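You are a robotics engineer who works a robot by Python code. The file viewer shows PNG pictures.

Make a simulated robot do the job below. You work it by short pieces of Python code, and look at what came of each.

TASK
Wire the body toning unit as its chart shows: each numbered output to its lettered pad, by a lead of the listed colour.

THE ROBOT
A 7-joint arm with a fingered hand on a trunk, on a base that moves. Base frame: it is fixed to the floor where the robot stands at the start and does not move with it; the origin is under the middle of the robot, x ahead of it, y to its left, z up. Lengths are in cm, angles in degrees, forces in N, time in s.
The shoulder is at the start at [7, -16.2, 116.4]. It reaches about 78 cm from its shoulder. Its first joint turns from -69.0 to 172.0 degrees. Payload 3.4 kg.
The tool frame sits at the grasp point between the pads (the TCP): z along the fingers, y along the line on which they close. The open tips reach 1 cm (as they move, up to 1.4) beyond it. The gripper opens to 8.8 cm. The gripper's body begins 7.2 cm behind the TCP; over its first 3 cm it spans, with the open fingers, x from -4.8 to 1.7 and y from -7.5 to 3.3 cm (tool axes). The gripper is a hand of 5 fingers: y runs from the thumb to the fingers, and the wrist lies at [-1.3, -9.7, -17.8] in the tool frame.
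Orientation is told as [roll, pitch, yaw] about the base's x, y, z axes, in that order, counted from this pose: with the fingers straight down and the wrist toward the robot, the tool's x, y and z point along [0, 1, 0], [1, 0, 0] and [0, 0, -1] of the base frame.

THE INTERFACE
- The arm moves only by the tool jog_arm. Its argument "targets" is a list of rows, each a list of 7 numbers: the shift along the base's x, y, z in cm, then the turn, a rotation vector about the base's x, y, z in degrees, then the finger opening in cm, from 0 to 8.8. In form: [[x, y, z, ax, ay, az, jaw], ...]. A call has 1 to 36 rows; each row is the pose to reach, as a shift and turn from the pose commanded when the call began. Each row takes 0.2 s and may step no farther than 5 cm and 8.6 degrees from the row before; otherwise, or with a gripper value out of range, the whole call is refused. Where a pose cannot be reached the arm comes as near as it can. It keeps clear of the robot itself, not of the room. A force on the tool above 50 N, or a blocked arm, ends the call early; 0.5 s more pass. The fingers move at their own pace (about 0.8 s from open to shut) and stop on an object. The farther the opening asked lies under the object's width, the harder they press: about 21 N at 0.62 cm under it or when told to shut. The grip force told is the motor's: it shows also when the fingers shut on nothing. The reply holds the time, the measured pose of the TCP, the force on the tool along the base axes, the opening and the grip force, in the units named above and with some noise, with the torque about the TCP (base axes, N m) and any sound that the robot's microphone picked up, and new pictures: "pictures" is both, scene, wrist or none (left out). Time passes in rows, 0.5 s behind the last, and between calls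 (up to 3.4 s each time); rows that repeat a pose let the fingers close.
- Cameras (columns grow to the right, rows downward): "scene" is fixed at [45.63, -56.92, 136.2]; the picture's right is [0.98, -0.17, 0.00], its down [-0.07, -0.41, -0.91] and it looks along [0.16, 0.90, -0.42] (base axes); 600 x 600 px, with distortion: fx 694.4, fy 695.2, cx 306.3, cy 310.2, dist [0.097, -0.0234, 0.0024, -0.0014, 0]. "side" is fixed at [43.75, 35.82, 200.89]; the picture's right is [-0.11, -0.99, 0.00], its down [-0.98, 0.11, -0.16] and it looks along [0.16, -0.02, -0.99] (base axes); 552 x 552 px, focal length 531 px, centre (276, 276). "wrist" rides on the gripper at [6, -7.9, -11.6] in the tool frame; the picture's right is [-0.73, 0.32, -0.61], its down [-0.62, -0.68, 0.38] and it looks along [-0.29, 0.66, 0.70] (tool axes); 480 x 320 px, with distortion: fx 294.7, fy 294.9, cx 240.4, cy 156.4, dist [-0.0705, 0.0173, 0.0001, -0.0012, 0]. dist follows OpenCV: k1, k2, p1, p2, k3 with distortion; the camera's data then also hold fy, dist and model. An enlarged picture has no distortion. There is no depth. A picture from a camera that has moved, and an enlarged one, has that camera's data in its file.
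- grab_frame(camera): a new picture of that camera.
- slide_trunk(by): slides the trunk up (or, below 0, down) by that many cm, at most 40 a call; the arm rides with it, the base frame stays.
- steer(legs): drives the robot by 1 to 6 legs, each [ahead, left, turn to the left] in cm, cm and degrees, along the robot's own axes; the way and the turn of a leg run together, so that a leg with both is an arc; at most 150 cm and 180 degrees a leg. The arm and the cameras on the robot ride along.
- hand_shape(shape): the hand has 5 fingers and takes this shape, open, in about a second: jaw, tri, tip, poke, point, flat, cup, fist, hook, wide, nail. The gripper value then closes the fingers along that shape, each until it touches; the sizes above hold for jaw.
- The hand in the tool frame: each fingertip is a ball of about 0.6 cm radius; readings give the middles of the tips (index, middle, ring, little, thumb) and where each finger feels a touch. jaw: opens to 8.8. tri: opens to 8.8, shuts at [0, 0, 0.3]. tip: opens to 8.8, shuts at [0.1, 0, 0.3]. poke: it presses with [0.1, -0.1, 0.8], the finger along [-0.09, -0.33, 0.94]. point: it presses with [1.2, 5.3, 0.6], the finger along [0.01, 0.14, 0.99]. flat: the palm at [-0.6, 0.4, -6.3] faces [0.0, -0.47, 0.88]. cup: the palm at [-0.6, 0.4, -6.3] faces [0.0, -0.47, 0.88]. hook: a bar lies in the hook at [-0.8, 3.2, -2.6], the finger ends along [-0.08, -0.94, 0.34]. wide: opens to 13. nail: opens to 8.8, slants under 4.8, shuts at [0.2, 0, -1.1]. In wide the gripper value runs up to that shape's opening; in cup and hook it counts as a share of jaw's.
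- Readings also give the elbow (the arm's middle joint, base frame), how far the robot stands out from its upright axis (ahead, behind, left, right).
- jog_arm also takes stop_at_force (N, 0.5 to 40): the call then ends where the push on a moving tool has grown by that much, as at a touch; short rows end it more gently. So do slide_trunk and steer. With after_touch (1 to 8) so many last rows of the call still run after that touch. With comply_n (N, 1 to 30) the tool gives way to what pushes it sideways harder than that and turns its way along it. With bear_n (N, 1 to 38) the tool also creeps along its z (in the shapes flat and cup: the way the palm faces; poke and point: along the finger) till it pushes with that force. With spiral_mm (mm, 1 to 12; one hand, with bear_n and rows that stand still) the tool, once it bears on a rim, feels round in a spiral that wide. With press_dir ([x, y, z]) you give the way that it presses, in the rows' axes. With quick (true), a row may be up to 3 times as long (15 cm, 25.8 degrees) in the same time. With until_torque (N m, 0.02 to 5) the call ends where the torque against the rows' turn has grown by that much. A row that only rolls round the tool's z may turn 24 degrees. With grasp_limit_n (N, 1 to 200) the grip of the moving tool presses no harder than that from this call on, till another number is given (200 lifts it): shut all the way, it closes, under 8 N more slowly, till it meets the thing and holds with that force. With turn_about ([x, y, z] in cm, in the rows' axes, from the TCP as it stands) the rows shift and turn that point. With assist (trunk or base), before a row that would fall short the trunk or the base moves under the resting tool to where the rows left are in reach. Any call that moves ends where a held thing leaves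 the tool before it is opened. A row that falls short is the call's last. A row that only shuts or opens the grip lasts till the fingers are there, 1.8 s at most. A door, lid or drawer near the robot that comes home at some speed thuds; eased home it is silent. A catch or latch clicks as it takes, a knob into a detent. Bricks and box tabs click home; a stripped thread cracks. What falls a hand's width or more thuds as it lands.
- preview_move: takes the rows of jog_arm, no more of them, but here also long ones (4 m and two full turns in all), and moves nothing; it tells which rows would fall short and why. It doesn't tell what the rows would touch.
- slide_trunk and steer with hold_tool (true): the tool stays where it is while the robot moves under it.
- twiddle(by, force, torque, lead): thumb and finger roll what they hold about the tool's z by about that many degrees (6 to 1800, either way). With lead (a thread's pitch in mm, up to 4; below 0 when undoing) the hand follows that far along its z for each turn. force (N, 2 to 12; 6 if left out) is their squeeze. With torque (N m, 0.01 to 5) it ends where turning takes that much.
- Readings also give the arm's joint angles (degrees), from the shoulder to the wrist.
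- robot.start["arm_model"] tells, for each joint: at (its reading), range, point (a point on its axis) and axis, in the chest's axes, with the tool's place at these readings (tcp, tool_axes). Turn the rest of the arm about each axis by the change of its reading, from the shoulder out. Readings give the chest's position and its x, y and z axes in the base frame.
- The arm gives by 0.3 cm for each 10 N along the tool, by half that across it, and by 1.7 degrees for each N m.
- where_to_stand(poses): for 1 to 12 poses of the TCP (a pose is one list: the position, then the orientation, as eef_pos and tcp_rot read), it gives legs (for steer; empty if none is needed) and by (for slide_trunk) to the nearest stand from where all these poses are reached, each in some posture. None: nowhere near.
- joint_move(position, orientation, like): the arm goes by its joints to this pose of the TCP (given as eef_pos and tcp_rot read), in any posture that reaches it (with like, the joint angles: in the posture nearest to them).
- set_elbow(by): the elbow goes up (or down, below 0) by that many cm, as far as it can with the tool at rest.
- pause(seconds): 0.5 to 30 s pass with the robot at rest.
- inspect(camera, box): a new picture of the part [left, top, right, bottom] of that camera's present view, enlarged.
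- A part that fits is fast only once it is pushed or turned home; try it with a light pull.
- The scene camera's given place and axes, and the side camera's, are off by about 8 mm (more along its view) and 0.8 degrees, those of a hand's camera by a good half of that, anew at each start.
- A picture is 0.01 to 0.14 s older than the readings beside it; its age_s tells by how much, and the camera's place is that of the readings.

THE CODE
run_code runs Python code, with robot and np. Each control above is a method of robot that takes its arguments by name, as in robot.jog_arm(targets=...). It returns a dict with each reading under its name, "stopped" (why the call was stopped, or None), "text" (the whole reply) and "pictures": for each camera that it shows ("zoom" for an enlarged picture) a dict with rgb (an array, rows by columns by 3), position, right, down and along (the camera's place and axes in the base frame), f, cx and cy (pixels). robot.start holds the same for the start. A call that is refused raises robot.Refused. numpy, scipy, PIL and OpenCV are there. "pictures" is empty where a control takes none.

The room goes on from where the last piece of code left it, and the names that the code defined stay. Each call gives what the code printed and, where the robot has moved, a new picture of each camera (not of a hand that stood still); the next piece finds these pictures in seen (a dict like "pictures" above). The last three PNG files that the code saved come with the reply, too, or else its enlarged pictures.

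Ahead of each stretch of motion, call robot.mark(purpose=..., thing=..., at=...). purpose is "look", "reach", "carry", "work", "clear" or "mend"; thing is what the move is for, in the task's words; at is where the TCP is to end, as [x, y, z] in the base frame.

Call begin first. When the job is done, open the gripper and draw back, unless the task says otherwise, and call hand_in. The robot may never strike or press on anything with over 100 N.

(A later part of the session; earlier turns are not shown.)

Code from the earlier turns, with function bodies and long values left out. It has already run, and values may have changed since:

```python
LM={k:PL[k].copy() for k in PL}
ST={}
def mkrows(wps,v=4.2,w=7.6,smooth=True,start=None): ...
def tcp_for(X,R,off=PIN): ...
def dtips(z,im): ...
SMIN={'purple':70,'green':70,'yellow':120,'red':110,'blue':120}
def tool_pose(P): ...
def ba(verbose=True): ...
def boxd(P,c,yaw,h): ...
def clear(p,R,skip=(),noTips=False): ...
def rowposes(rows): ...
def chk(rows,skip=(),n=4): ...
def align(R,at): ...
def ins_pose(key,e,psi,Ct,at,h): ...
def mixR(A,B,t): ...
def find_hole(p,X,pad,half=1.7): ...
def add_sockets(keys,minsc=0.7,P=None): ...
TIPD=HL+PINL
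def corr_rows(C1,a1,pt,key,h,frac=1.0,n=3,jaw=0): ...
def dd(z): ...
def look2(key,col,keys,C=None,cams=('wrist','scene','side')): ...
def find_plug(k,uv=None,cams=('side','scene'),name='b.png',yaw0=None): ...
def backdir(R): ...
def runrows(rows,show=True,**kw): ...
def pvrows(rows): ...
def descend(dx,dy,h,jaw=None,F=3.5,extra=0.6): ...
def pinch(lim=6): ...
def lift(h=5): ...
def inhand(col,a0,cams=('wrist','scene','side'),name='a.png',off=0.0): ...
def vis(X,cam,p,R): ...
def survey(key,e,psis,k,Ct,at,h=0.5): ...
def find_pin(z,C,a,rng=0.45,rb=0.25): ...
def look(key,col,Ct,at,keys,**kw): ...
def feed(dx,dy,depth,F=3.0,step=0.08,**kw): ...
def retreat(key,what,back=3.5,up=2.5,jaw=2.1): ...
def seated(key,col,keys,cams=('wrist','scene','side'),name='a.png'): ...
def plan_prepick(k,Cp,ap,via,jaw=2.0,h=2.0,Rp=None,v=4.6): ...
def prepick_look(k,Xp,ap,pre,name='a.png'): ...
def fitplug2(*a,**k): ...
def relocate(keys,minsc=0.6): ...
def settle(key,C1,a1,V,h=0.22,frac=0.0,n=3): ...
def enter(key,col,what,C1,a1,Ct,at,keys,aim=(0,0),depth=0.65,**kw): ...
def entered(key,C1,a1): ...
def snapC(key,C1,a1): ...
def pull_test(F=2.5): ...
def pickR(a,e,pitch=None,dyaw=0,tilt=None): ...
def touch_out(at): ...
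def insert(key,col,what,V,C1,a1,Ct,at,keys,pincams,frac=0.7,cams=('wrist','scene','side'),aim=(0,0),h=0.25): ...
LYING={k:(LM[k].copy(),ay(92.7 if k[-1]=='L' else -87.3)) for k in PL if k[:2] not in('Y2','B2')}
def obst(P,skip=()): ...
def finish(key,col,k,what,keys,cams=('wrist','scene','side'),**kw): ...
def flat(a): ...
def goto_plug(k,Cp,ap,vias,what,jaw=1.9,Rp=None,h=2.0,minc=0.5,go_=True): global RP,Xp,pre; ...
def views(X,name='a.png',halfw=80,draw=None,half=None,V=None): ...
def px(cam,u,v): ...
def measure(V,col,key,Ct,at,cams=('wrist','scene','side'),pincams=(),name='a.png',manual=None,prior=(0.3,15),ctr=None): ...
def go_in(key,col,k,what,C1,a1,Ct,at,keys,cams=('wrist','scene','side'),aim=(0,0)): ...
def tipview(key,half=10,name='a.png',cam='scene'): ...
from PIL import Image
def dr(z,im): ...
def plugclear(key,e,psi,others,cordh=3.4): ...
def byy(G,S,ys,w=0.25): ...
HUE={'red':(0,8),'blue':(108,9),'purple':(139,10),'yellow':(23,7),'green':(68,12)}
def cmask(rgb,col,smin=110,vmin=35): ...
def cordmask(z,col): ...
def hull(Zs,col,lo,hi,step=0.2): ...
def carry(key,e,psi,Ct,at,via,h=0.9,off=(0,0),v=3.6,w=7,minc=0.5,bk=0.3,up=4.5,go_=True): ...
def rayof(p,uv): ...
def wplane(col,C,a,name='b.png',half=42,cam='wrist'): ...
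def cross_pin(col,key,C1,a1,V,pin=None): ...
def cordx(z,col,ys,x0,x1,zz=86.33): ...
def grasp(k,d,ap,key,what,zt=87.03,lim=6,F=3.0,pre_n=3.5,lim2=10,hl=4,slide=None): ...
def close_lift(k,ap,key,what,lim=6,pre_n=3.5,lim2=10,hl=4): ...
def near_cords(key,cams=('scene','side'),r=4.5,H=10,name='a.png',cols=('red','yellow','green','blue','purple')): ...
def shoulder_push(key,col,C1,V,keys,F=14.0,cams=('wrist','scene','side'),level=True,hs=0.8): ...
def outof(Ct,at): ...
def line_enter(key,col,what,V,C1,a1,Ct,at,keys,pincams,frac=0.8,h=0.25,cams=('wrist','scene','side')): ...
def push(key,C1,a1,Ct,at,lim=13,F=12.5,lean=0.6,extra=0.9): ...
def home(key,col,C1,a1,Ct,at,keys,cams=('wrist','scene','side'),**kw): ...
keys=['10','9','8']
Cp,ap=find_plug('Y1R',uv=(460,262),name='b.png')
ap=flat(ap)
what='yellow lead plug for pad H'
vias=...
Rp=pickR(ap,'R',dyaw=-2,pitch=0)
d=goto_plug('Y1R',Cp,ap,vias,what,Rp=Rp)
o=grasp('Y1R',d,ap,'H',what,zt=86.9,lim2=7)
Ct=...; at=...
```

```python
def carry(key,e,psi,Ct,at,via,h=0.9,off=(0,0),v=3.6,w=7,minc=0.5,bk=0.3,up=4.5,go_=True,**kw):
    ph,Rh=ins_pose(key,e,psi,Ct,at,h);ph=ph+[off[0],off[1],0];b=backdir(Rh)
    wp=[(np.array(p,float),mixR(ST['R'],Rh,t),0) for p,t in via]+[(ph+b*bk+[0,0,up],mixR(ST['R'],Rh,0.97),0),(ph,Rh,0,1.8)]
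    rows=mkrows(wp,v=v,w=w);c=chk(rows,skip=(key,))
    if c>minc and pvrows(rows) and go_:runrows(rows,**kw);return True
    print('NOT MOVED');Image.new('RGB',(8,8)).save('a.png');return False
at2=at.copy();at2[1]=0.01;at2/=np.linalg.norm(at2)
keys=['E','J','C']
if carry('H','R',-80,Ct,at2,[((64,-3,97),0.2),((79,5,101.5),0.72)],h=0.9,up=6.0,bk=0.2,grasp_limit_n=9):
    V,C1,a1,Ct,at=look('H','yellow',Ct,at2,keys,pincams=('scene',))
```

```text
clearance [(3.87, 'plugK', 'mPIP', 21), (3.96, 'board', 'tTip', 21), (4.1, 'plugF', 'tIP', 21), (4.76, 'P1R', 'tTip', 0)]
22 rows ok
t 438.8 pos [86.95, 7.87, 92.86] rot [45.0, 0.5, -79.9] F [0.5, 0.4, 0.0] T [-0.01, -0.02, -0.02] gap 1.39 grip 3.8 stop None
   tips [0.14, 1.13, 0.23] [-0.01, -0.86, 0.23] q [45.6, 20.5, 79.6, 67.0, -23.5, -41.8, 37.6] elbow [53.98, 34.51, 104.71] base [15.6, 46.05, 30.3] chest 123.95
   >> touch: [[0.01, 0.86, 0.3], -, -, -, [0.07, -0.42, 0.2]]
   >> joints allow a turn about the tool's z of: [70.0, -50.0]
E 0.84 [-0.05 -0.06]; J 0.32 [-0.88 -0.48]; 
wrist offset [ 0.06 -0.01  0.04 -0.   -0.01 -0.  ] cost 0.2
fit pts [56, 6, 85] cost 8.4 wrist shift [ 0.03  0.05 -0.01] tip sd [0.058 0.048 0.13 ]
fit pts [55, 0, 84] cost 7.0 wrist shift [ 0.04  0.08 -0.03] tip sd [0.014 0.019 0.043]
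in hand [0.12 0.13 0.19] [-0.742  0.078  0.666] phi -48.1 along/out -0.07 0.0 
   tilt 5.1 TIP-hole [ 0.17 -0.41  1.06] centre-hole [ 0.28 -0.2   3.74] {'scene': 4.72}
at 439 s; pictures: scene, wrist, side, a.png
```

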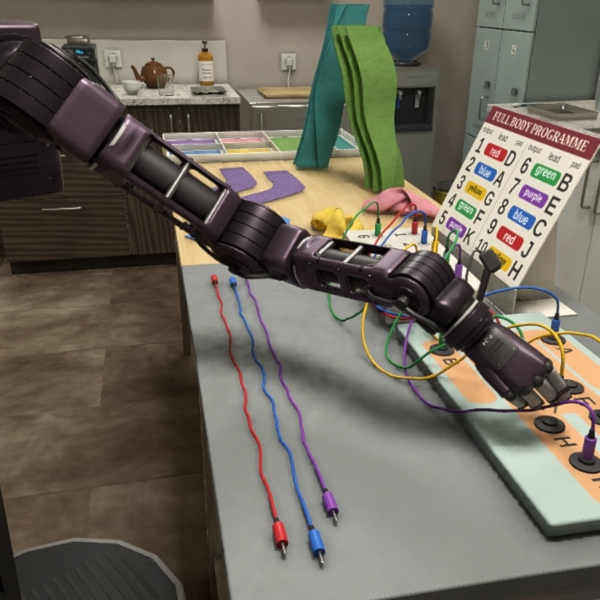

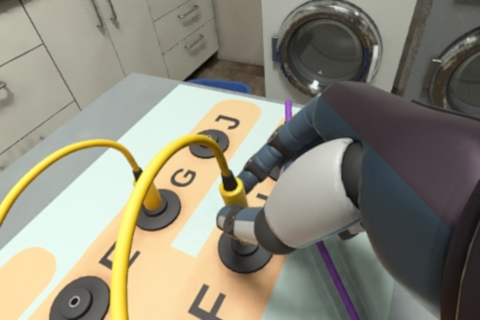

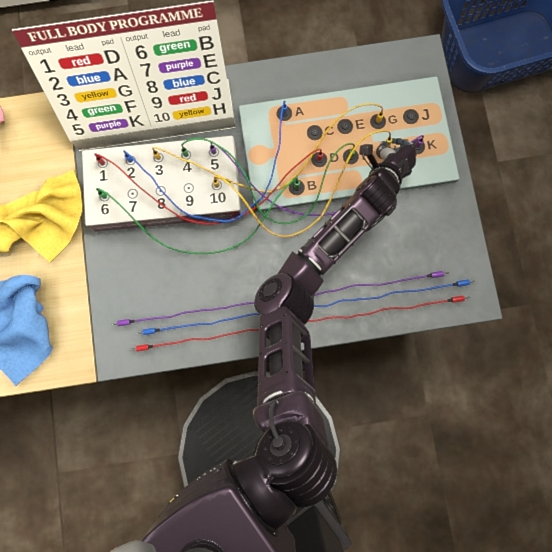

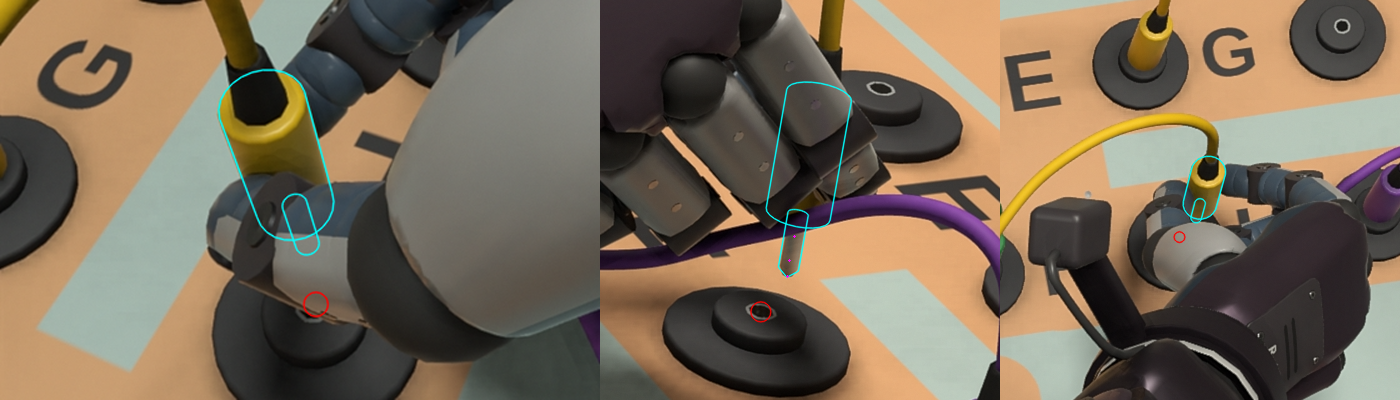

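```python
keys=['E','J']
ok,(V,C1,a1,Ct,at)=line_enter('H','yellow',what,V,C1,a1,Ct,at,keys,('scene',))
if ok and abs(outof(Ct,at))<0.22:
    sn,(V,C1,a1,Ct,at)=home('H','yellow',C1,a1,Ct,at,keys,lim=14,F=13,extra=1.0);print(sn)
```

```text
t 440.5 pos [86.72, 8.3, 92.16] rot [47.4, 3.8, -79.9] F [-0.1, 1.4, -0.7] T [0.0, 0.0, -0.02] gap 1.39 grip 3.9 stop None
   tips [0.14, 1.13, 0.23] [-0.01, -0.86, 0.23] q [44.6, 20.4, 81.1, 67.3, -18.9, -42.7, 36.8] elbow [53.7, 34.32, 103.91] base [15.6, 46.05, 30.3] chest 123.95
   >> touch: [[0.02, 0.78, 0.33], -, -, -, [0.08, -0.42, 0.19]]
   >> joints allow a turn about the tool's z of: [70.0, -50.0]
E 0.83 [-0.    0.05]; J 0.85 [ 0.07 -0.07]; 
wrist offset [-0.14  0.02  0.13 -0.02  0.    0.01] cost 1.3
fit pts [57, 23, 80] cost 13.8 wrist shift [-0.01  0.02 -0.02] tip sd [0.044 0.056 0.03 ]
fit pts [57, 13, 80] cost 14.7 wrist shift [-0.01  0.01 -0.01] tip sd [0.016 0.023 0.028]
in hand [0.08 0.19 0.27] [-0.755  0.073  0.652] phi -49.2 along/out 0.02 0.04 
   tilt 1.8 TIP-hole [-0.1  -0.03  0.27] centre-hole [-0.02  0.    2.96] {'scene': 2.81}
t 444.1 pos [86.74, 8.07, 91.23] rot [47.4, 3.7, -79.9] F [0.4, 0.1, 1.0] T [-0.06, 0.0, 0.0] gap 1.3 grip 9.2 stop stopped in row 14: the force on the tool changed by as much as was asked; the commanded pose now lies on the row's line, as far along as the tool got
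   tips [0.13, 1.17, 0.25] [-0.01, -0.86, 0.23] q [43.9, 20.6, 81.5, 65.8, -18.5, -41.2, 37.0] elbow [53.24, 34.22, 104.0] base [15.6, 46.05, 30.3] chest 123.94
   >> touch: [[0.04, 0.81, 0.3], -, -, -, [0.05, -0.49, 0.2]]
   >> joints allow a turn about the tool's z of: [70.0, -40.0]
   >> stopped in row 14: the force on the tool changed by as much as was asked; the commanded pose now lies on the row's line, as far along as the tool got
E 0.84 [-0.03  0.06]; J 0.85 [0.03 0.01]; 
wrist offset [-0.07  0.05  0.06  0.01  0.   -0.01] cost 0.4
fit pts [57, 14, 81] cost 10.8 wrist shift [-0.    0.03 -0.02] tip sd [0.037 0.044 0.031]
in hand [0.13 0.1  0.17] [-0.743  0.093  0.663] phi -48.3 along/out -0.1 -0.01 
   tilt 1.9 TIP-hole [-0.1  -0.04 -0.45] centre-hole [-0.08  0.05  2.23] {}
ENTERED True out -0.01 -0.01
lean [ 0.03 -0.07] depth 1.9
t 446.8 pos [86.78, 7.98, 90.08] rot [48.0, 3.4, -80.0] F [0.2, -1.2, 11.8] T [-0.05, -0.02, 0.0] gap 0.84 grip 13.8 stop None
   tips [0.15, 1.01, 0.36] [0.34, -0.87, 0.17] q [42.8, 21.5, 82.1, 62.2, -17.6, -37.9, 37.4] elbow [53.03, 33.53, 103.95] base [15.6, 46.05, 30.3] chest 123.98
   >> touch: [[0.12, 0.69, 0.28], -, -, -, [0.4, -0.6, 0.27]]
   >> joints allow a turn about the tool's z of: [60.0, -40.0]
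   >> heard: snap
SNAP True
E 0.86 [-0.1  -0.08]; J 0.87 [-0.04 -0.17]; 
wrist offset [-0.01 -0.01  0.19 -0.02 -0.01  0.  ] cost 1.1
fit pts [55, 21, 78] cost 12.6 wrist shift [-0.01  0.01 -0.01] tip sd [0.044 0.049 0.03 ]
in hand [0.41 0.06 0.13] [-0.761  0.039  0.648] phi -49.6 along/out -0.21 -0.0 
   tilt 2.0 TIP-hole [-0.07 -0.04 -1.39] centre-hole [ 0.02 -0.08  1.3 ] {}
True
at 447 s; pictures: scene, wrist, side, a.png, b.png
```

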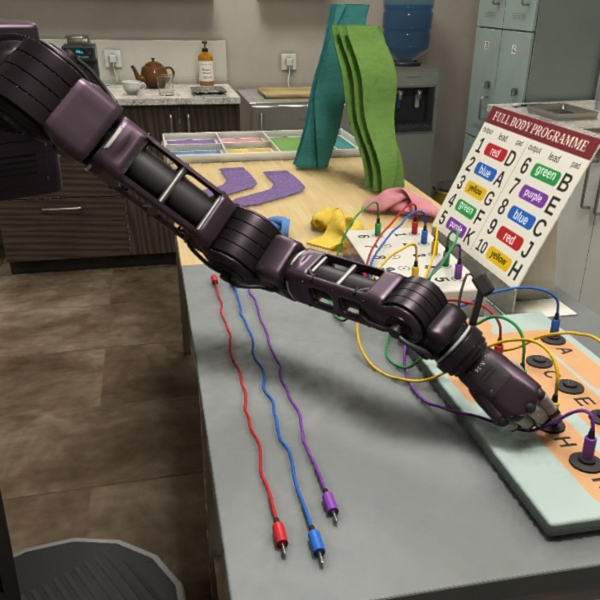

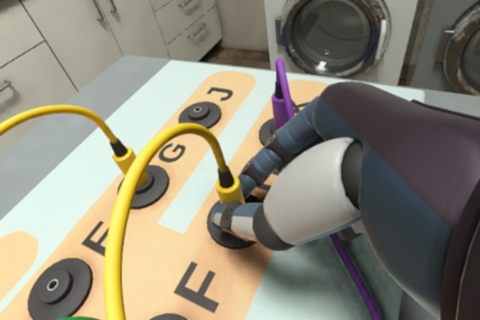

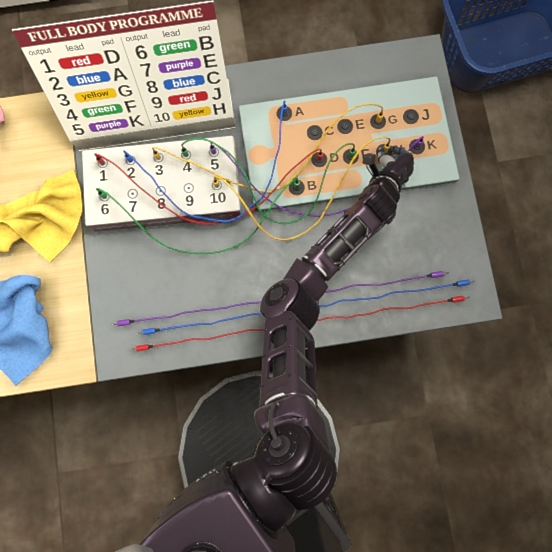

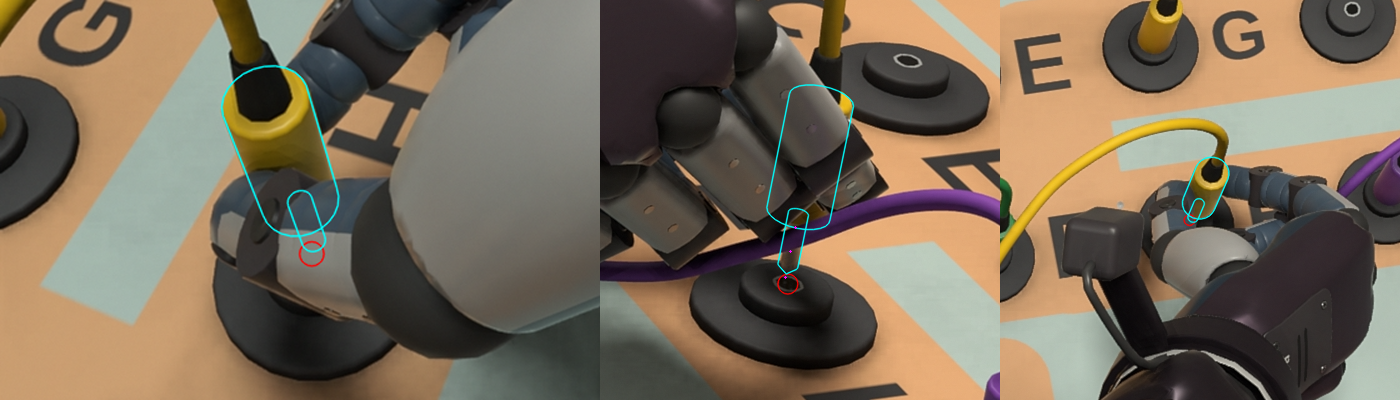

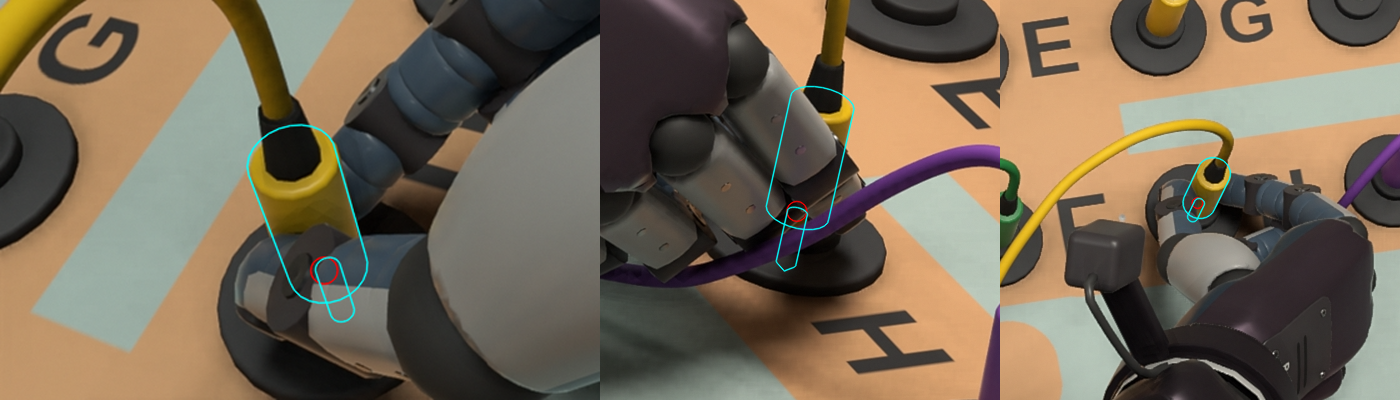

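```python
print(finish('H','yellow','Y1',what,keys,back=3.5,up=5.5))
Cp,ap=find_plug('P1R',uv=(437,274),name='b.png'); ap=flat(ap)
near_cords('E',r=6)
print(ST['p'])
```

```text
pull: F [-1.2, -2.0, -0.4] pos [86.76, 8.13, 90.41] stopped in row 7:  []
E 0.84 [-0.13 -0.06]; J 0.86 [-0.11 -0.1 ]; 
wrist offset [ 0.08  0.01  0.11 -0.   -0.02  0.  ] cost 0.7
fit pts [85, 85, 102] cost 26.5 wrist shift [-0.    0.01  0.01] tip sd [0.018 0.016 0.011]
SEATED? H centre-hole [0.03 0.04 1.28] tilt 0.8
True
fit purple [5.860e+01 8.000e-02 8.677e+01] [ 0.042 -0.999  0.032] pts [99, 101] cost/pt 1.09
P1R [5.860e+01 8.000e-02 8.677e+01] yaw -87.6 was [5.856e+01 8.000e-02 8.692e+01]
yellow n 411 nearest [-4.6 -3.4 -0.8] from [-6.  -6.   4.8] to [-4.8 -3.4 -0.8]
yellow n 112 nearest [-2.8 -5.1  9.7] from [-2.7 -6.   9.9] to [-4.  -4.5  9.9]
yellow n 1105 nearest [0.  0.  6.9] from [ 0.3 -3.9  8.1] to [-4.2  5.9  3.9]
[83.59  7.41 95.8 ]
at 451 s; pictures: scene, wrist, side, c.png, b.png, a.png
```

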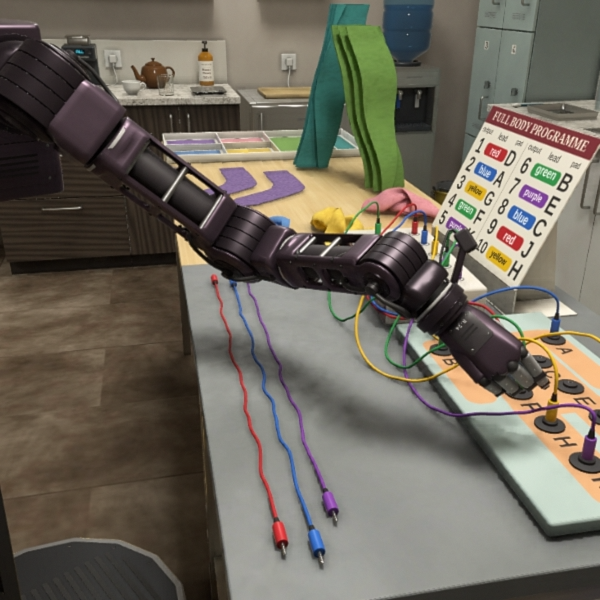

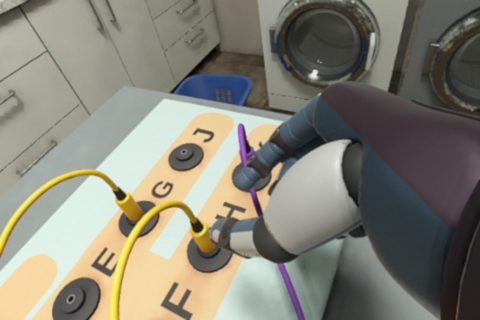

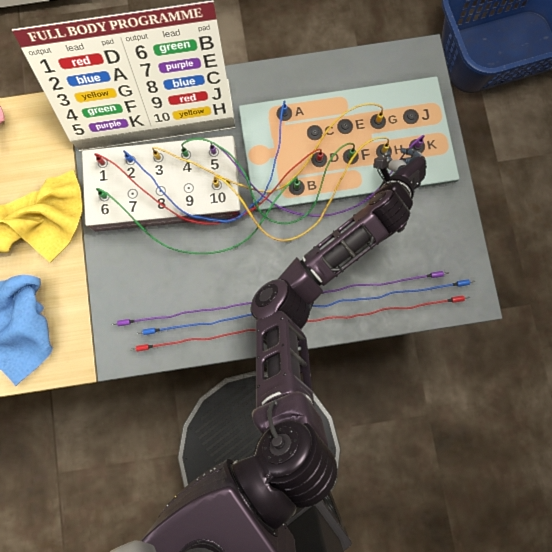

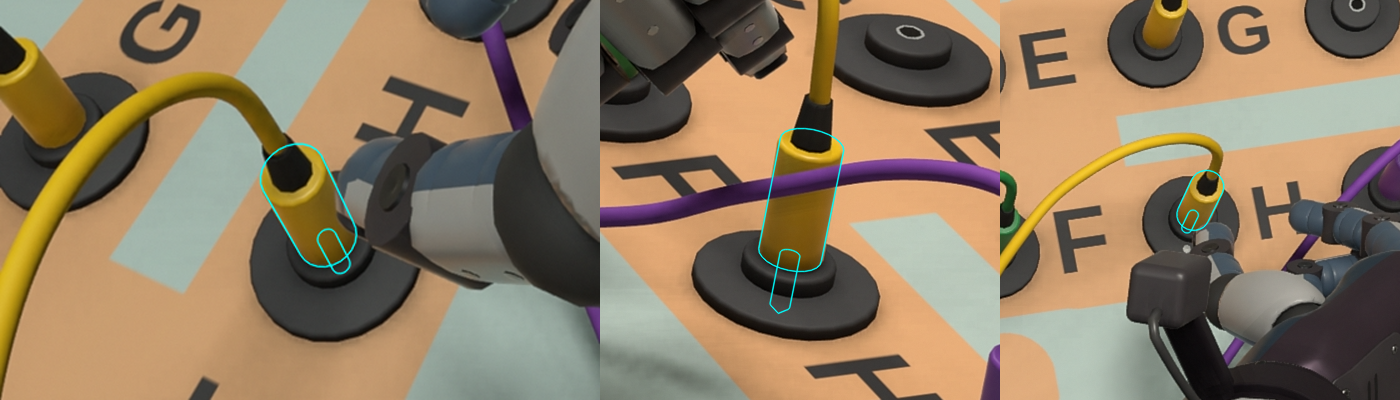

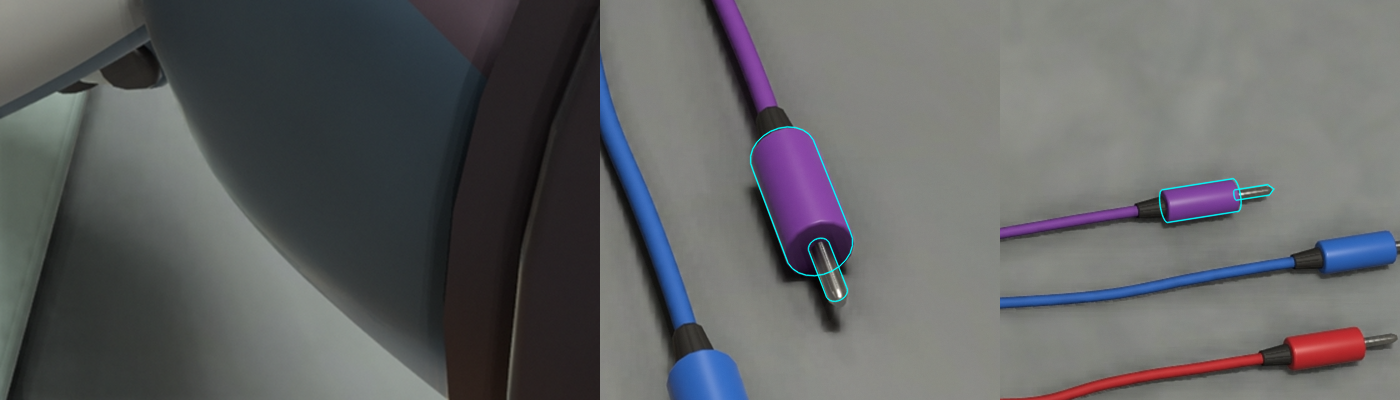

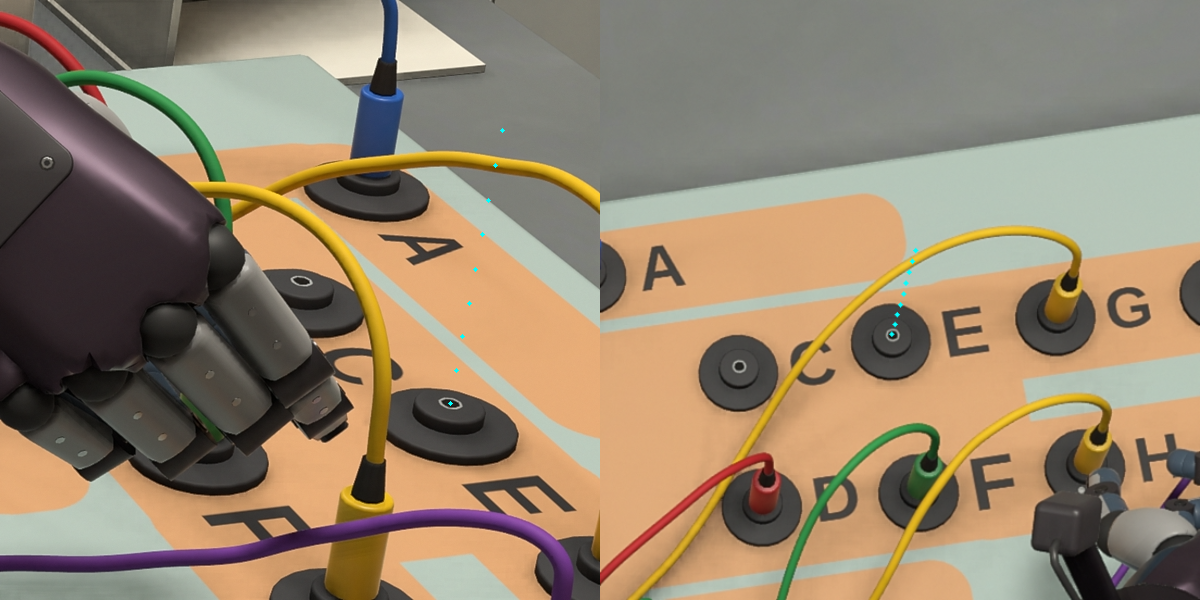

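```python
what='purple lead plug for pad E'
vias=[[((76,5,100),0.15),((64,2,98),0.7)],[((76,5,101),0.05),((66,3,100),0.5)],[((75,5,100),0.3),((62,3,98),0.9)]]
d=goto_plug('P1R',Cp,ap,vias,what)
```

```text
clearance [(2.0, 'table', 'tTip', 19), (3.18, 'B1R', 'tTip', 19), (3.99, 'R1R', 'tTip', 19), (6.79, 'plugH', 'tTip', 0)]
via [((76, 5, 100), 0.15), ((64, 2, 98), 0.7)] 20 rows; at pick [(0.69, 'table', 'iDIP'), (3.64, 'R1R', 'tIP'), (3.97, 'B1R', 'tIP')]
t 456.2 pos [58.18, 0.29, 89.3] rot [-51.9, -0.9, 2.5] F [0.5, 0.3, 0.3] T [-0.03, -0.01, 0.02] gap 1.91 grip 0.1 stop None
   tips [0.01, 1.59, 0.3] [0.01, -1.66, 0.2] q [-21.4, 8.8, 64.2, 112.0, 1.9, -51.0, -39.6] elbow [24.7, 24.51, 95.23] base [15.6, 46.05, 30.3] chest 123.81
   >> joints allow a turn about the tool's z of: [290.0, -110.0]
cam tool [58.41  0.12 89.37] reading [58.18  0.29 89.3 ] to go [ 0.29  0.07 -0.19]
at 456 s; pictures: scene, wrist, side, a.png
```

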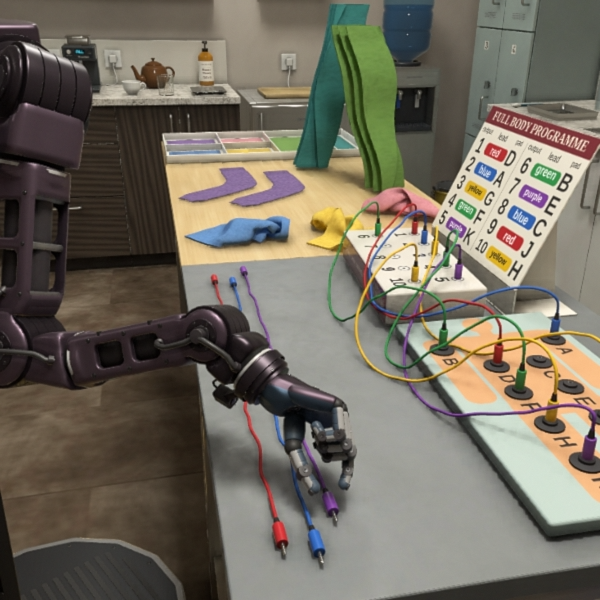

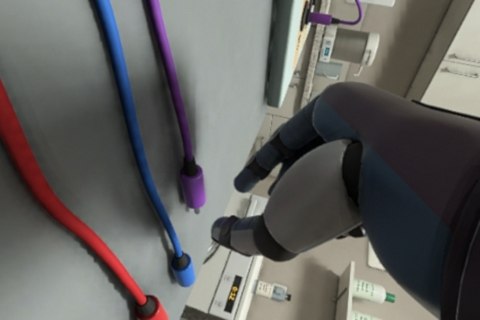

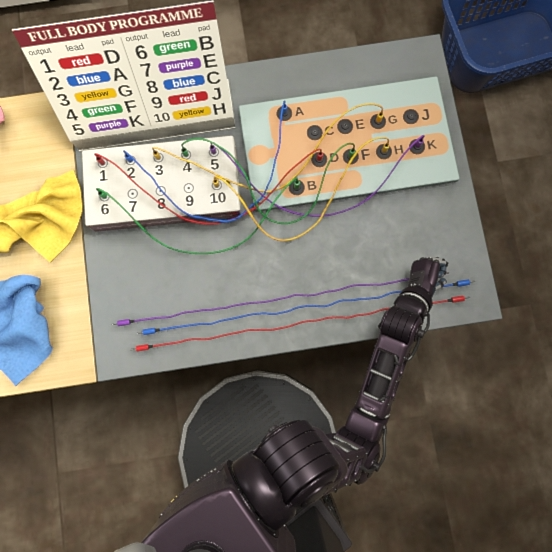

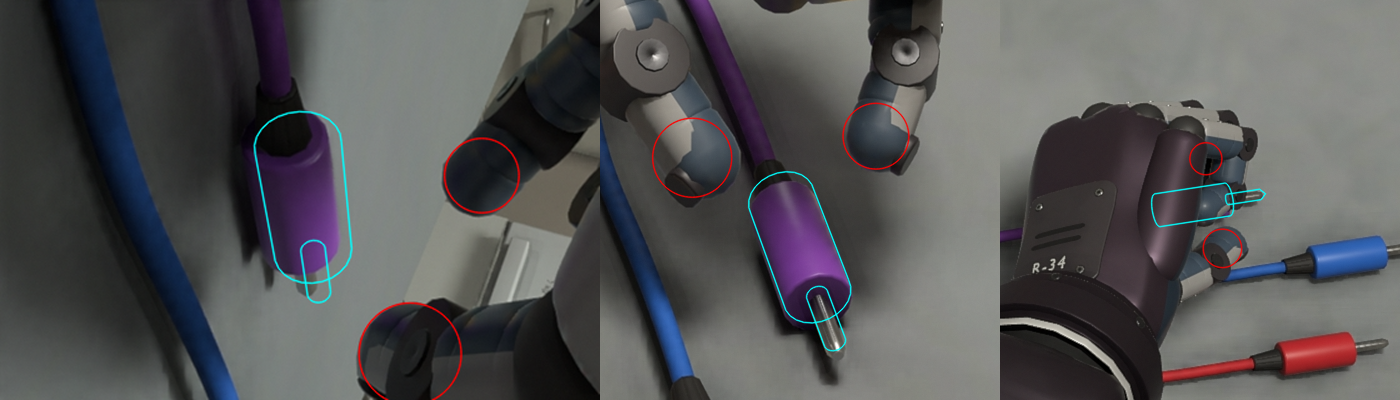

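```python
o=grasp('P1R',np.array([0.2,0.12,0]),ap,'E',what,zt=86.9,lim2=9,pre_n=3.0)
if o is not None:
    Ct,at=o; survey('E','R',[-55,-65,-72,-80,-88],'P1R',Ct,at)
```

```text
t 459.2 pos [58.67, 0.32, 86.9] rot [-51.9, -0.9, 2.5] F [0.1, -0.3, 2.0] T [-0.03, 0.04, -0.01] gap 1.96 grip 0.1 stop stopped in row 13: the force on the tool changed by as much as was asked; the commanded pose now lies on the row's line, as far along as the tool got
   tips [-0.03, 1.56, 0.27] [-0.1, -1.58, 0.23] q [-20.1, 7.6, 63.0, 107.6, -0.3, -45.9, -39.3] elbow [25.19, 25.65, 95.18] base [15.6, 46.05, 30.3] chest 123.81
   >> touch: [[0.21, 1.69, 1.09], -, -, -, [0.24, -1.89, 0.98]]
   >> joints allow a turn about the tool's z of: [280.0, -130.0]
   >> stopped in row 13: the force on the tool changed by as much as was asked; the commanded pose now lies on the row's line, as far along as the tool got
t 460.1 pos [58.54, 0.36, 86.73] rot [-52.0, -1.1, 2.5] F [1.1, 0.2, 3.8] T [-0.03, 0.0, 0.0] gap 0.69 grip 5.9 stop None
   tips [0.06, 0.93, 0.38] [0.02, -1.17, 0.32] q [-20.1, 7.6, 63.0, 107.6, -0.3, -45.9, -39.3] elbow [25.19, 25.65, 95.18] base [15.6, 46.05, 30.3] chest 123.81
   >> touch: [[0.07, 0.76, 0.68], -, -, -, [0.08, -1.02, 0.53]]
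   >> joints allow a turn about the tool's z of: [280.0, -130.0]
span 2.1 touch out 0.41
t 461.8 pos [58.57, 0.19, 90.8] rot [-51.9, -1.1, 2.4] F [-0.8, -0.4, 0.0] T [0.0, -0.03, -0.01] gap 0.75 grip 3.5 stop None
   tips [0.15, 0.97, 0.39] [0.01, -1.13, 0.21] q [-21.6, 10.1, 64.3, 114.1, 2.3, -54.1, -39.1] elbow [25.2, 23.92, 95.57] base [15.6, 46.05, 30.3] chest 123.8
   >> touch: [[-0.01, 0.47, 0.4], -, -, -, [0.0, -0.79, 0.15]]
   >> joints allow a turn about the tool's z of: [290.0, -100.0]
touch out -0.18
fit purple [58.63  0.1  90.59] [ 0.004 -0.998  0.063] pts [46, 86, 34] cost/pt 0.77
in hand [0.14 0.04 0.24] [-0.664 -0.039  0.747] phi -41.6 along -0.09 out 0.01 span 2.11
-55 margin 14 scene tip/base -0.01 -0.62 side tip/top -0.35 0.97 [(1.22, 'plugF', 'then'), (1.23, 'plugH', 'lMCP')]
-65 margin 14 scene tip/base 0.09 -0.47 side tip/top -0.07 0.97 [(1.39, 'plugF', 'pa1'), (1.79, 'plugH', 'lMCP')]
-72 margin 14 scene tip/base 0.32 -0.06 side tip/top -0.1 0.97 [(0.82, 'plugF', 'pa1'), (1.93, 'board', 'lPIP')]
-80 margin 14 scene tip/base 0.8 -0.04 side tip/top -0.25 0.97 [(0.46, 'plugF', 'pa1'), (1.69, 'padF', 'lDIP')]
-88 margin 11 scene tip/base 1.11 0.07 side tip/top -0.35 0.97 [(0.34, 'plugF', 'lMid'), (1.62, 'padF', 'lPIP')]
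at 462 s; pictures: scene, wrist, side, a.png
```

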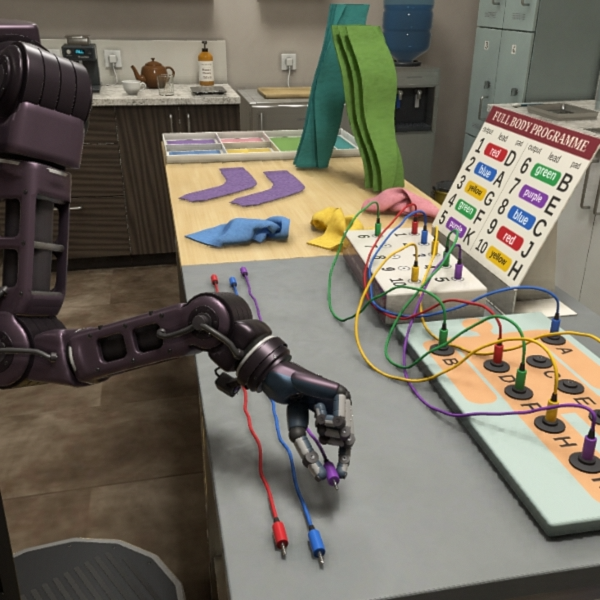

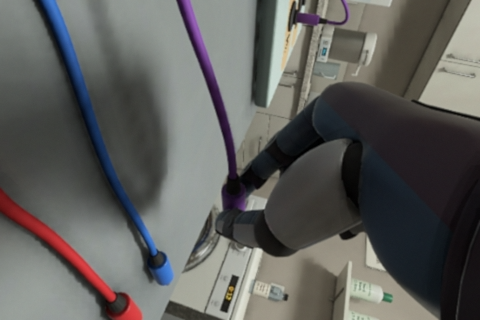

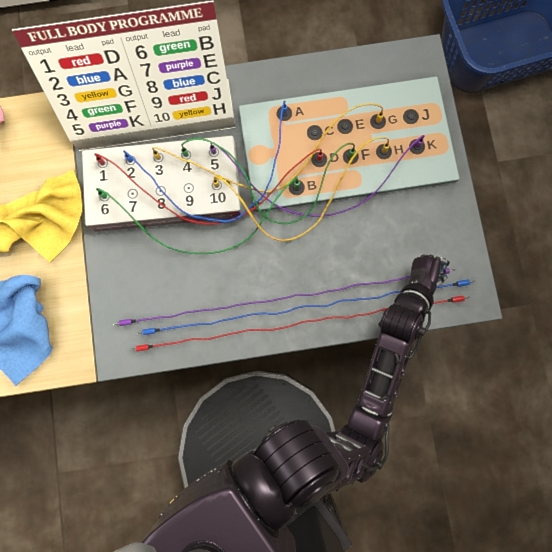

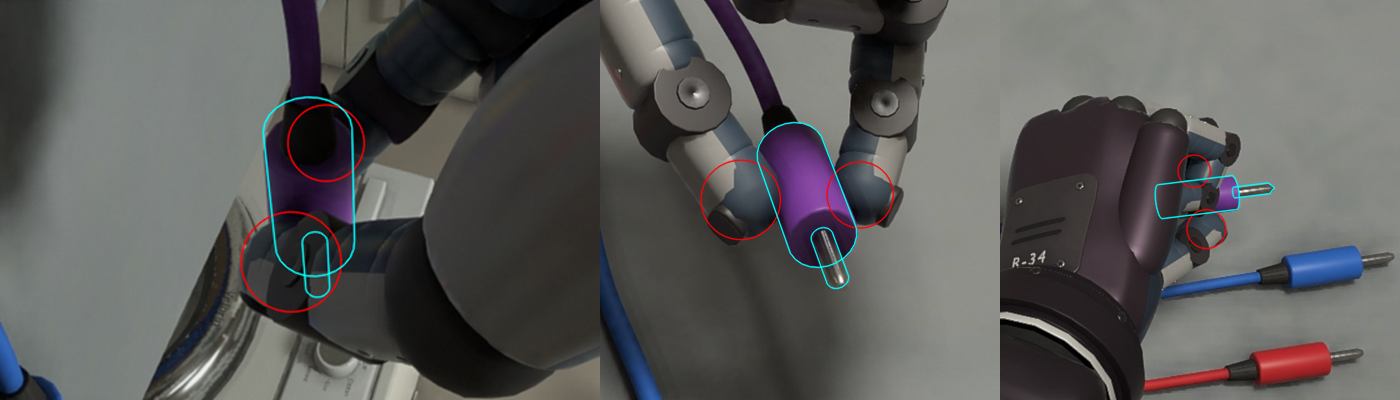

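```python
keys=['C','J','E']
ph,Rh=ins_pose('E','R',-70,Ct,at,0.9);b=backdir(Rh)
wp=[((62,2,97.5),mixR(ST['R'],Rh,0.2),0),((78,9,103),mixR(ST['R'],Rh,0.75),0),(ph+b*2.6+[0,0,8.6],Rh,0),(ph+b*2.2+[0,0,5],Rh,0,2.2),(ph+b*2.0+[0,0,1.5],Rh,0,1.6),(ph,Rh,0,1.0)]
rows=mkrows(wp,v=3.6,w=7);c=chk(rows,skip=('E',))
if c>0.5 and pvrows(rows):
    runrows(rows,grasp_limit_n=9.5)
    V,C1,a1,Ct,at=look('E','purple',Ct,at,keys,pincams=('scene',))
```

```text
clearance [(1.25, 'plugF', 'lDIP', 21), (3.25, 'plugH', 'lPIP', 20), (3.36, 'plugG', 'mPIP', 23), (3.74, 'board', 'tTip', 23)]
24 rows ok
t 468.0 pos [93.61, 15.95, 92.73] rot [41.5, -2.5, -69.9] F [1.0, 0.3, 0.2] T [-0.02, 0.02, 0.0] gap 0.9 grip 4.1 stop None
   tips [0.06, 0.85, 0.34] [0.01, -1.13, 0.21] q [33.9, 33.7, 32.1, 51.0, -13.4, -44.3, 76.6] elbow [52.6, 28.11, 104.61] base [15.6, 46.05, 30.3] chest 123.88
   >> touch: [[0.01, 0.56, 0.27], -, -, -, [-0.06, -0.81, 0.25]]
   >> joints allow a turn about the tool's z of: [40.0, -50.0]
J 0.2 [-0.88 -0.71]; E 0.25 [0.23 1.07]; 
no landmarks
fit pts [43, 6, 64] cost 11.6 wrist shift [-0.08  0.02 -0.07] tip sd [0.055 0.062 0.16 ]
fit pts [32, 2, 47] cost 8.7 wrist shift [ 0.04 -0.02  0.03] tip sd [0.036 0.056 0.05 ]
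in hand [ 0.26 -0.04  0.03] [-0.704  0.076  0.706] phi -44.9 along/out -0.32 -0.01 
   tilt 7.8 TIP-hole [-0.18 -0.13  1.  ] centre-hole [-0.14  0.23  3.67] {'scene': 5.5}
at 468 s; pictures: scene, wrist, side, a.png
```

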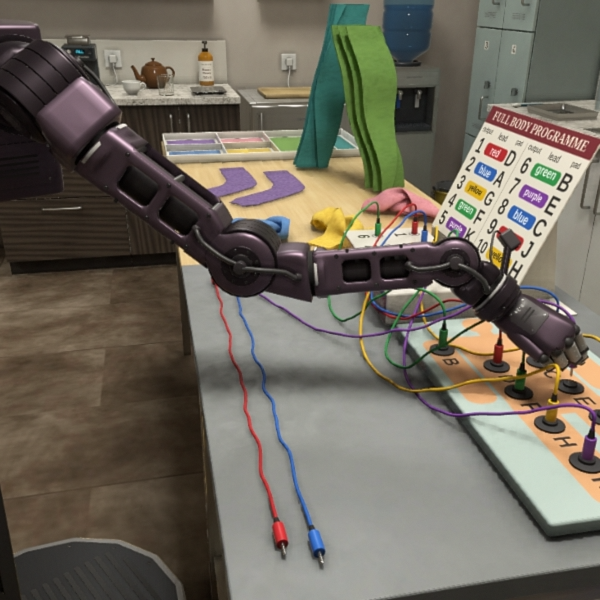

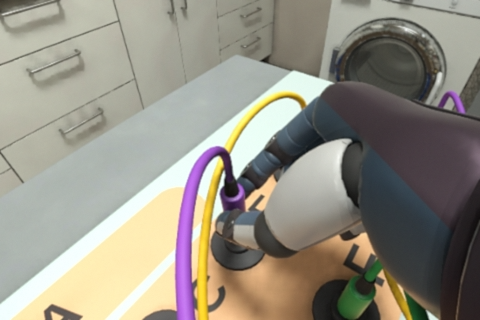

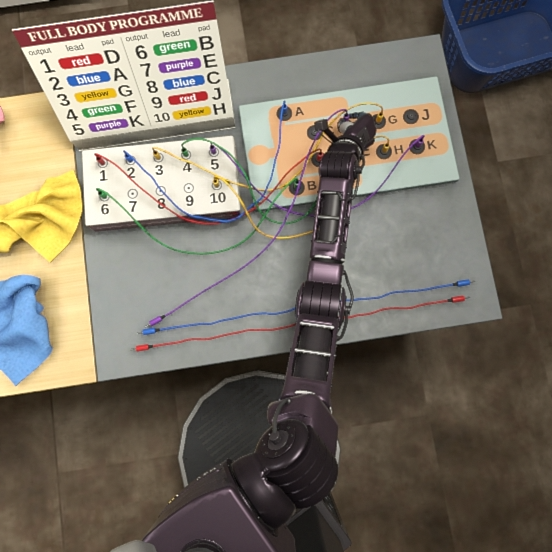

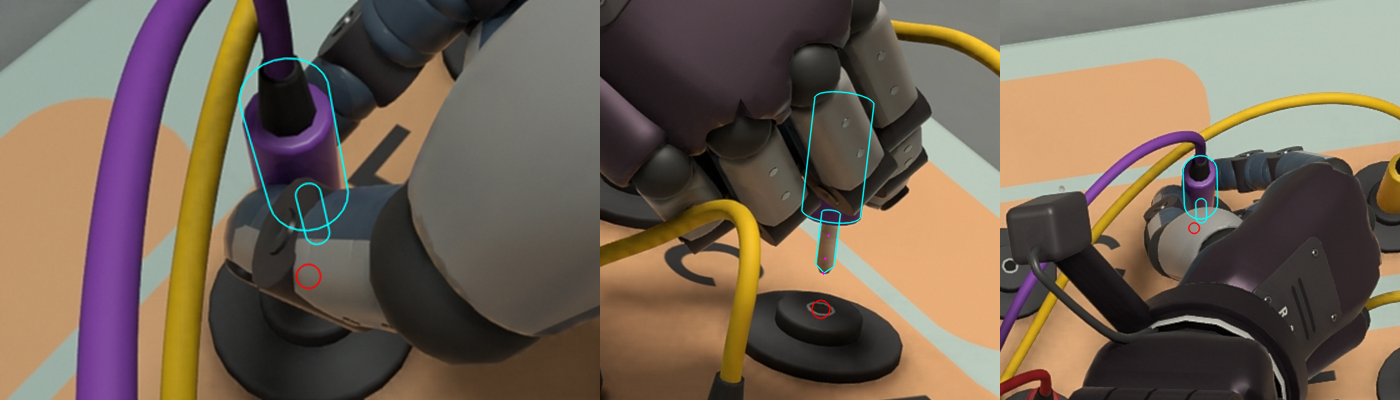

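```python
Ct,at=np.array([0.08,-0.08,0.3]),np.array([-0.665,-0.02,0.747]);at/=np.linalg.norm(at)
V,C1,a1,Ct,at=look('E','purple',Ct,at,['C'],pincams=('scene',),prior=(0.18,4))
tip,a2,N=cross_pin('purple','E',C1,a1,V)
```

```text
no landmarks
fit pts [41, 0, 50] cost 6.8 wrist shift [-0.09  0.01 -0.06] tip sd [0.18  0.099 0.123]
fit pts [37, 0, 49] cost 8.2 wrist shift [-0.09  0.08 -0.11] tip sd [0.043 0.067 0.059]
in hand [ 0.05 -0.2   0.19] [-0.681  0.05   0.731] phi -43.0 along/out -0.08 -0.05 
   tilt 5.6 TIP-hole [-0.09 -0.01  0.87] centre-hole [-0.11  0.25  3.55] {'scene': 5.46}
wplane rows 4 width 1.16 rms px 0.0
tip-hole [-0.09  0.02  0.9 ] axis [-0.005 -0.086 -0.996] was [-0.09 -0.01  0.87] [ 0.008 -0.098 -0.995]
at 468 s; pictures: a.png, b.png
```

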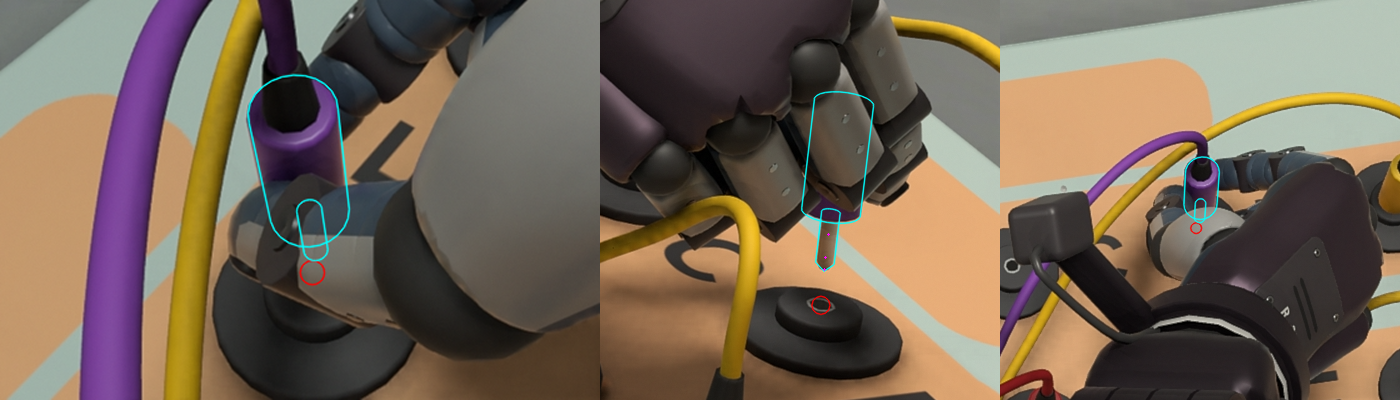

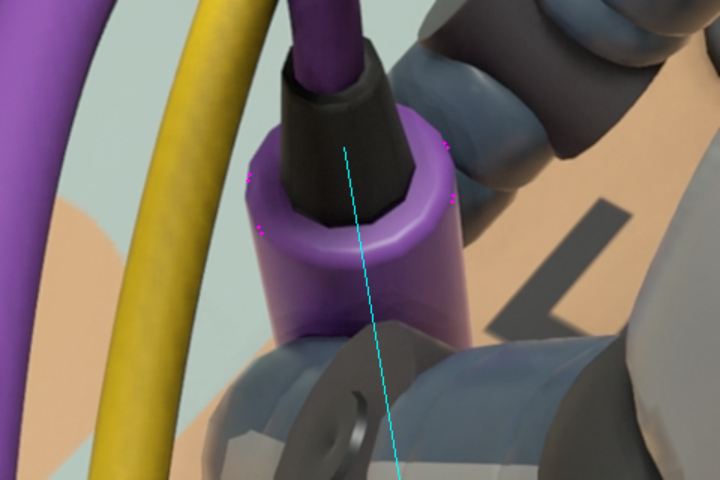

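```python
HUE['purple']=(148,23);SMIN['purple']=55
V,C1,a1,Ct,at=look('E','purple',Ct,at,['C'],pincams=('scene',),prior=(0.18,4))
tip,a2,N=cross_pin('purple','E',C1,a1,V)
```

```text
no landmarks
fit pts [54, 18, 63] cost 8.9 wrist shift [-0.07  0.08 -0.11] tip sd [0.053 0.043 0.021]
fit pts [53, 19, 62] cost 10.9 wrist shift [-0.07  0.09 -0.12] tip sd [0.024 0.037 0.019]
in hand [ 0.1  -0.24  0.2 ] [-0.651  0.024  0.758] phi -40.7 along/out -0.1 -0.0 
   tilt 4.0 TIP-hole [0.   0.14 0.89] centre-hole [-0.09  0.3   3.58] {'scene': 5.57}
wplane rows 21 width 1.2 rms px 0.69
tip-hole [-0.03  0.11  0.84] axis [ 0.015 -0.062 -0.998] was [0.   0.14 0.89] [ 0.037 -0.06  -0.998]
at 468 s; pictures: a.png, b.png
```

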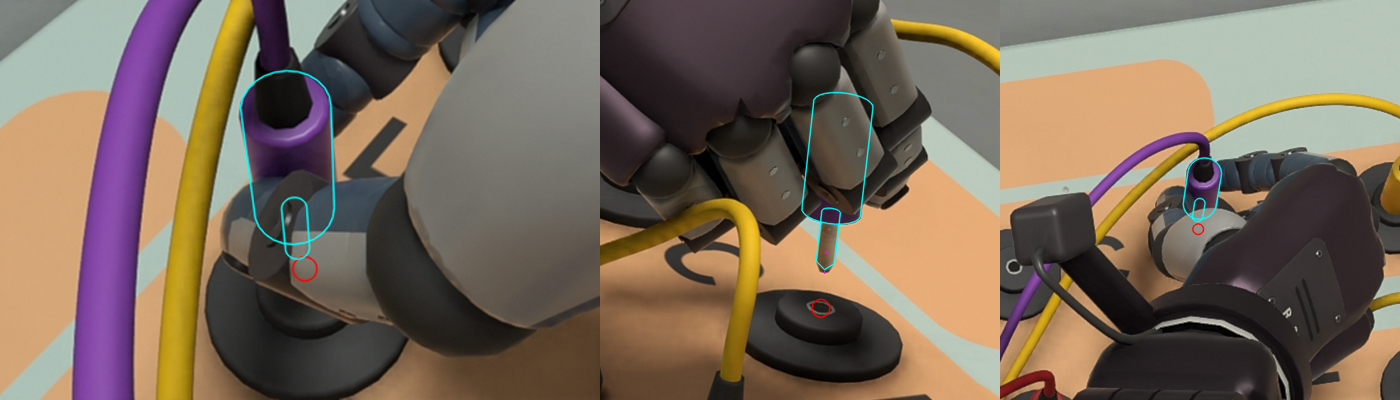

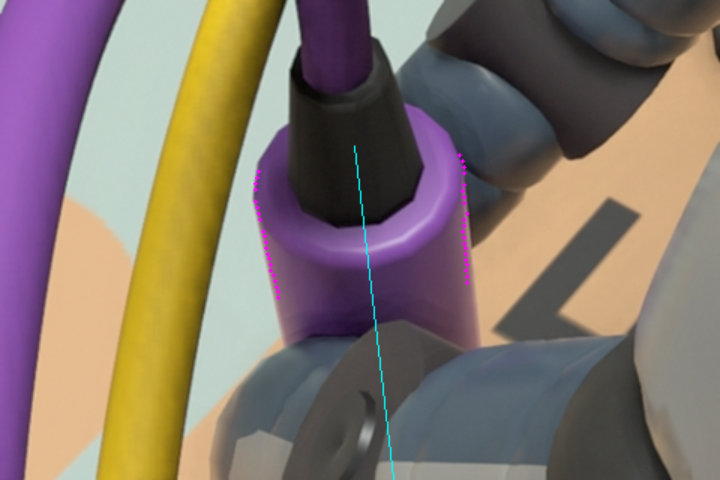

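```python
a1=np.array([0.015,-0.08,-1]);a1/=np.linalg.norm(a1);C1=LM['SE']+np.array([-0.06,0.03,0.88])-a1*TIPD
settle('E',C1,a1,V,h=0.18,frac=0.8)
V,C1,a1,Ct,at=look('E','purple',Ct,at,['C'],pincams=('scene',),prior=(0.15,2))
tip,a2,N=cross_pin('purple','E',C1,a1,V)
z=tipview('E',half=12,name='c.png')
print(clear(ST['p']-[0,0,1.8],ST['R'],skip=('E',),noTips=True)[:3])
```

```text
t 469.0 pos [93.8, 15.7, 92.09] rot [42.4, 1.4, -69.8] F [-0.6, -0.4, -0.4] T [0.0, 0.06, -0.02] gap 0.9 grip 3.5 stop None
   tips [0.06, 0.85, 0.34] [0.01, -1.13, 0.21] q [35.2, 34.8, 33.1, 47.5, -9.4, -43.6, 74.9] elbow [53.04, 27.82, 105.41] base [15.6, 46.05, 30.3] chest 123.88
   >> touch: [[0.04, 0.53, 0.28], -, -, -, [-0.04, -0.82, 0.18]]
   >> joints allow a turn about the tool's z of: [30.0, -40.0]

no landmarks
fit pts [53, 7, 64] cost 8.3 wrist shift [-0.04  0.05 -0.06] tip sd [0.1   0.078 0.028]
fit pts [54, 7, 60] cost 11.7 wrist shift [-0.04  0.04 -0.05] tip sd [0.029 0.045 0.048]
in hand [ 0.04 -0.17  0.26] [-0.663  0.028  0.748] phi -41.5 along/out -0.02 -0.0 
   tilt 0.7 TIP-hole [0.08 0.07 0.2 ] centre-hole [0.05 0.07 2.89] {'scene': 5.55}
wplane rows 18 width 1.19 rms px 0.42
tip-hole [0.12 0.1  0.04] axis [ 0.031 -0.004 -1.   ] was [0.08 0.07 0.2 ] [ 0.013 -0.001 -1.   ]
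hole px [305.5 347.9]
[(0.96, 'plugF', 'pa1'), (1.52, 'board', 'lPIP'), (1.96, 'padF', 'lDIP')]
at 469 s; pictures: scene, wrist, side, a.png, b.png, c.png
```

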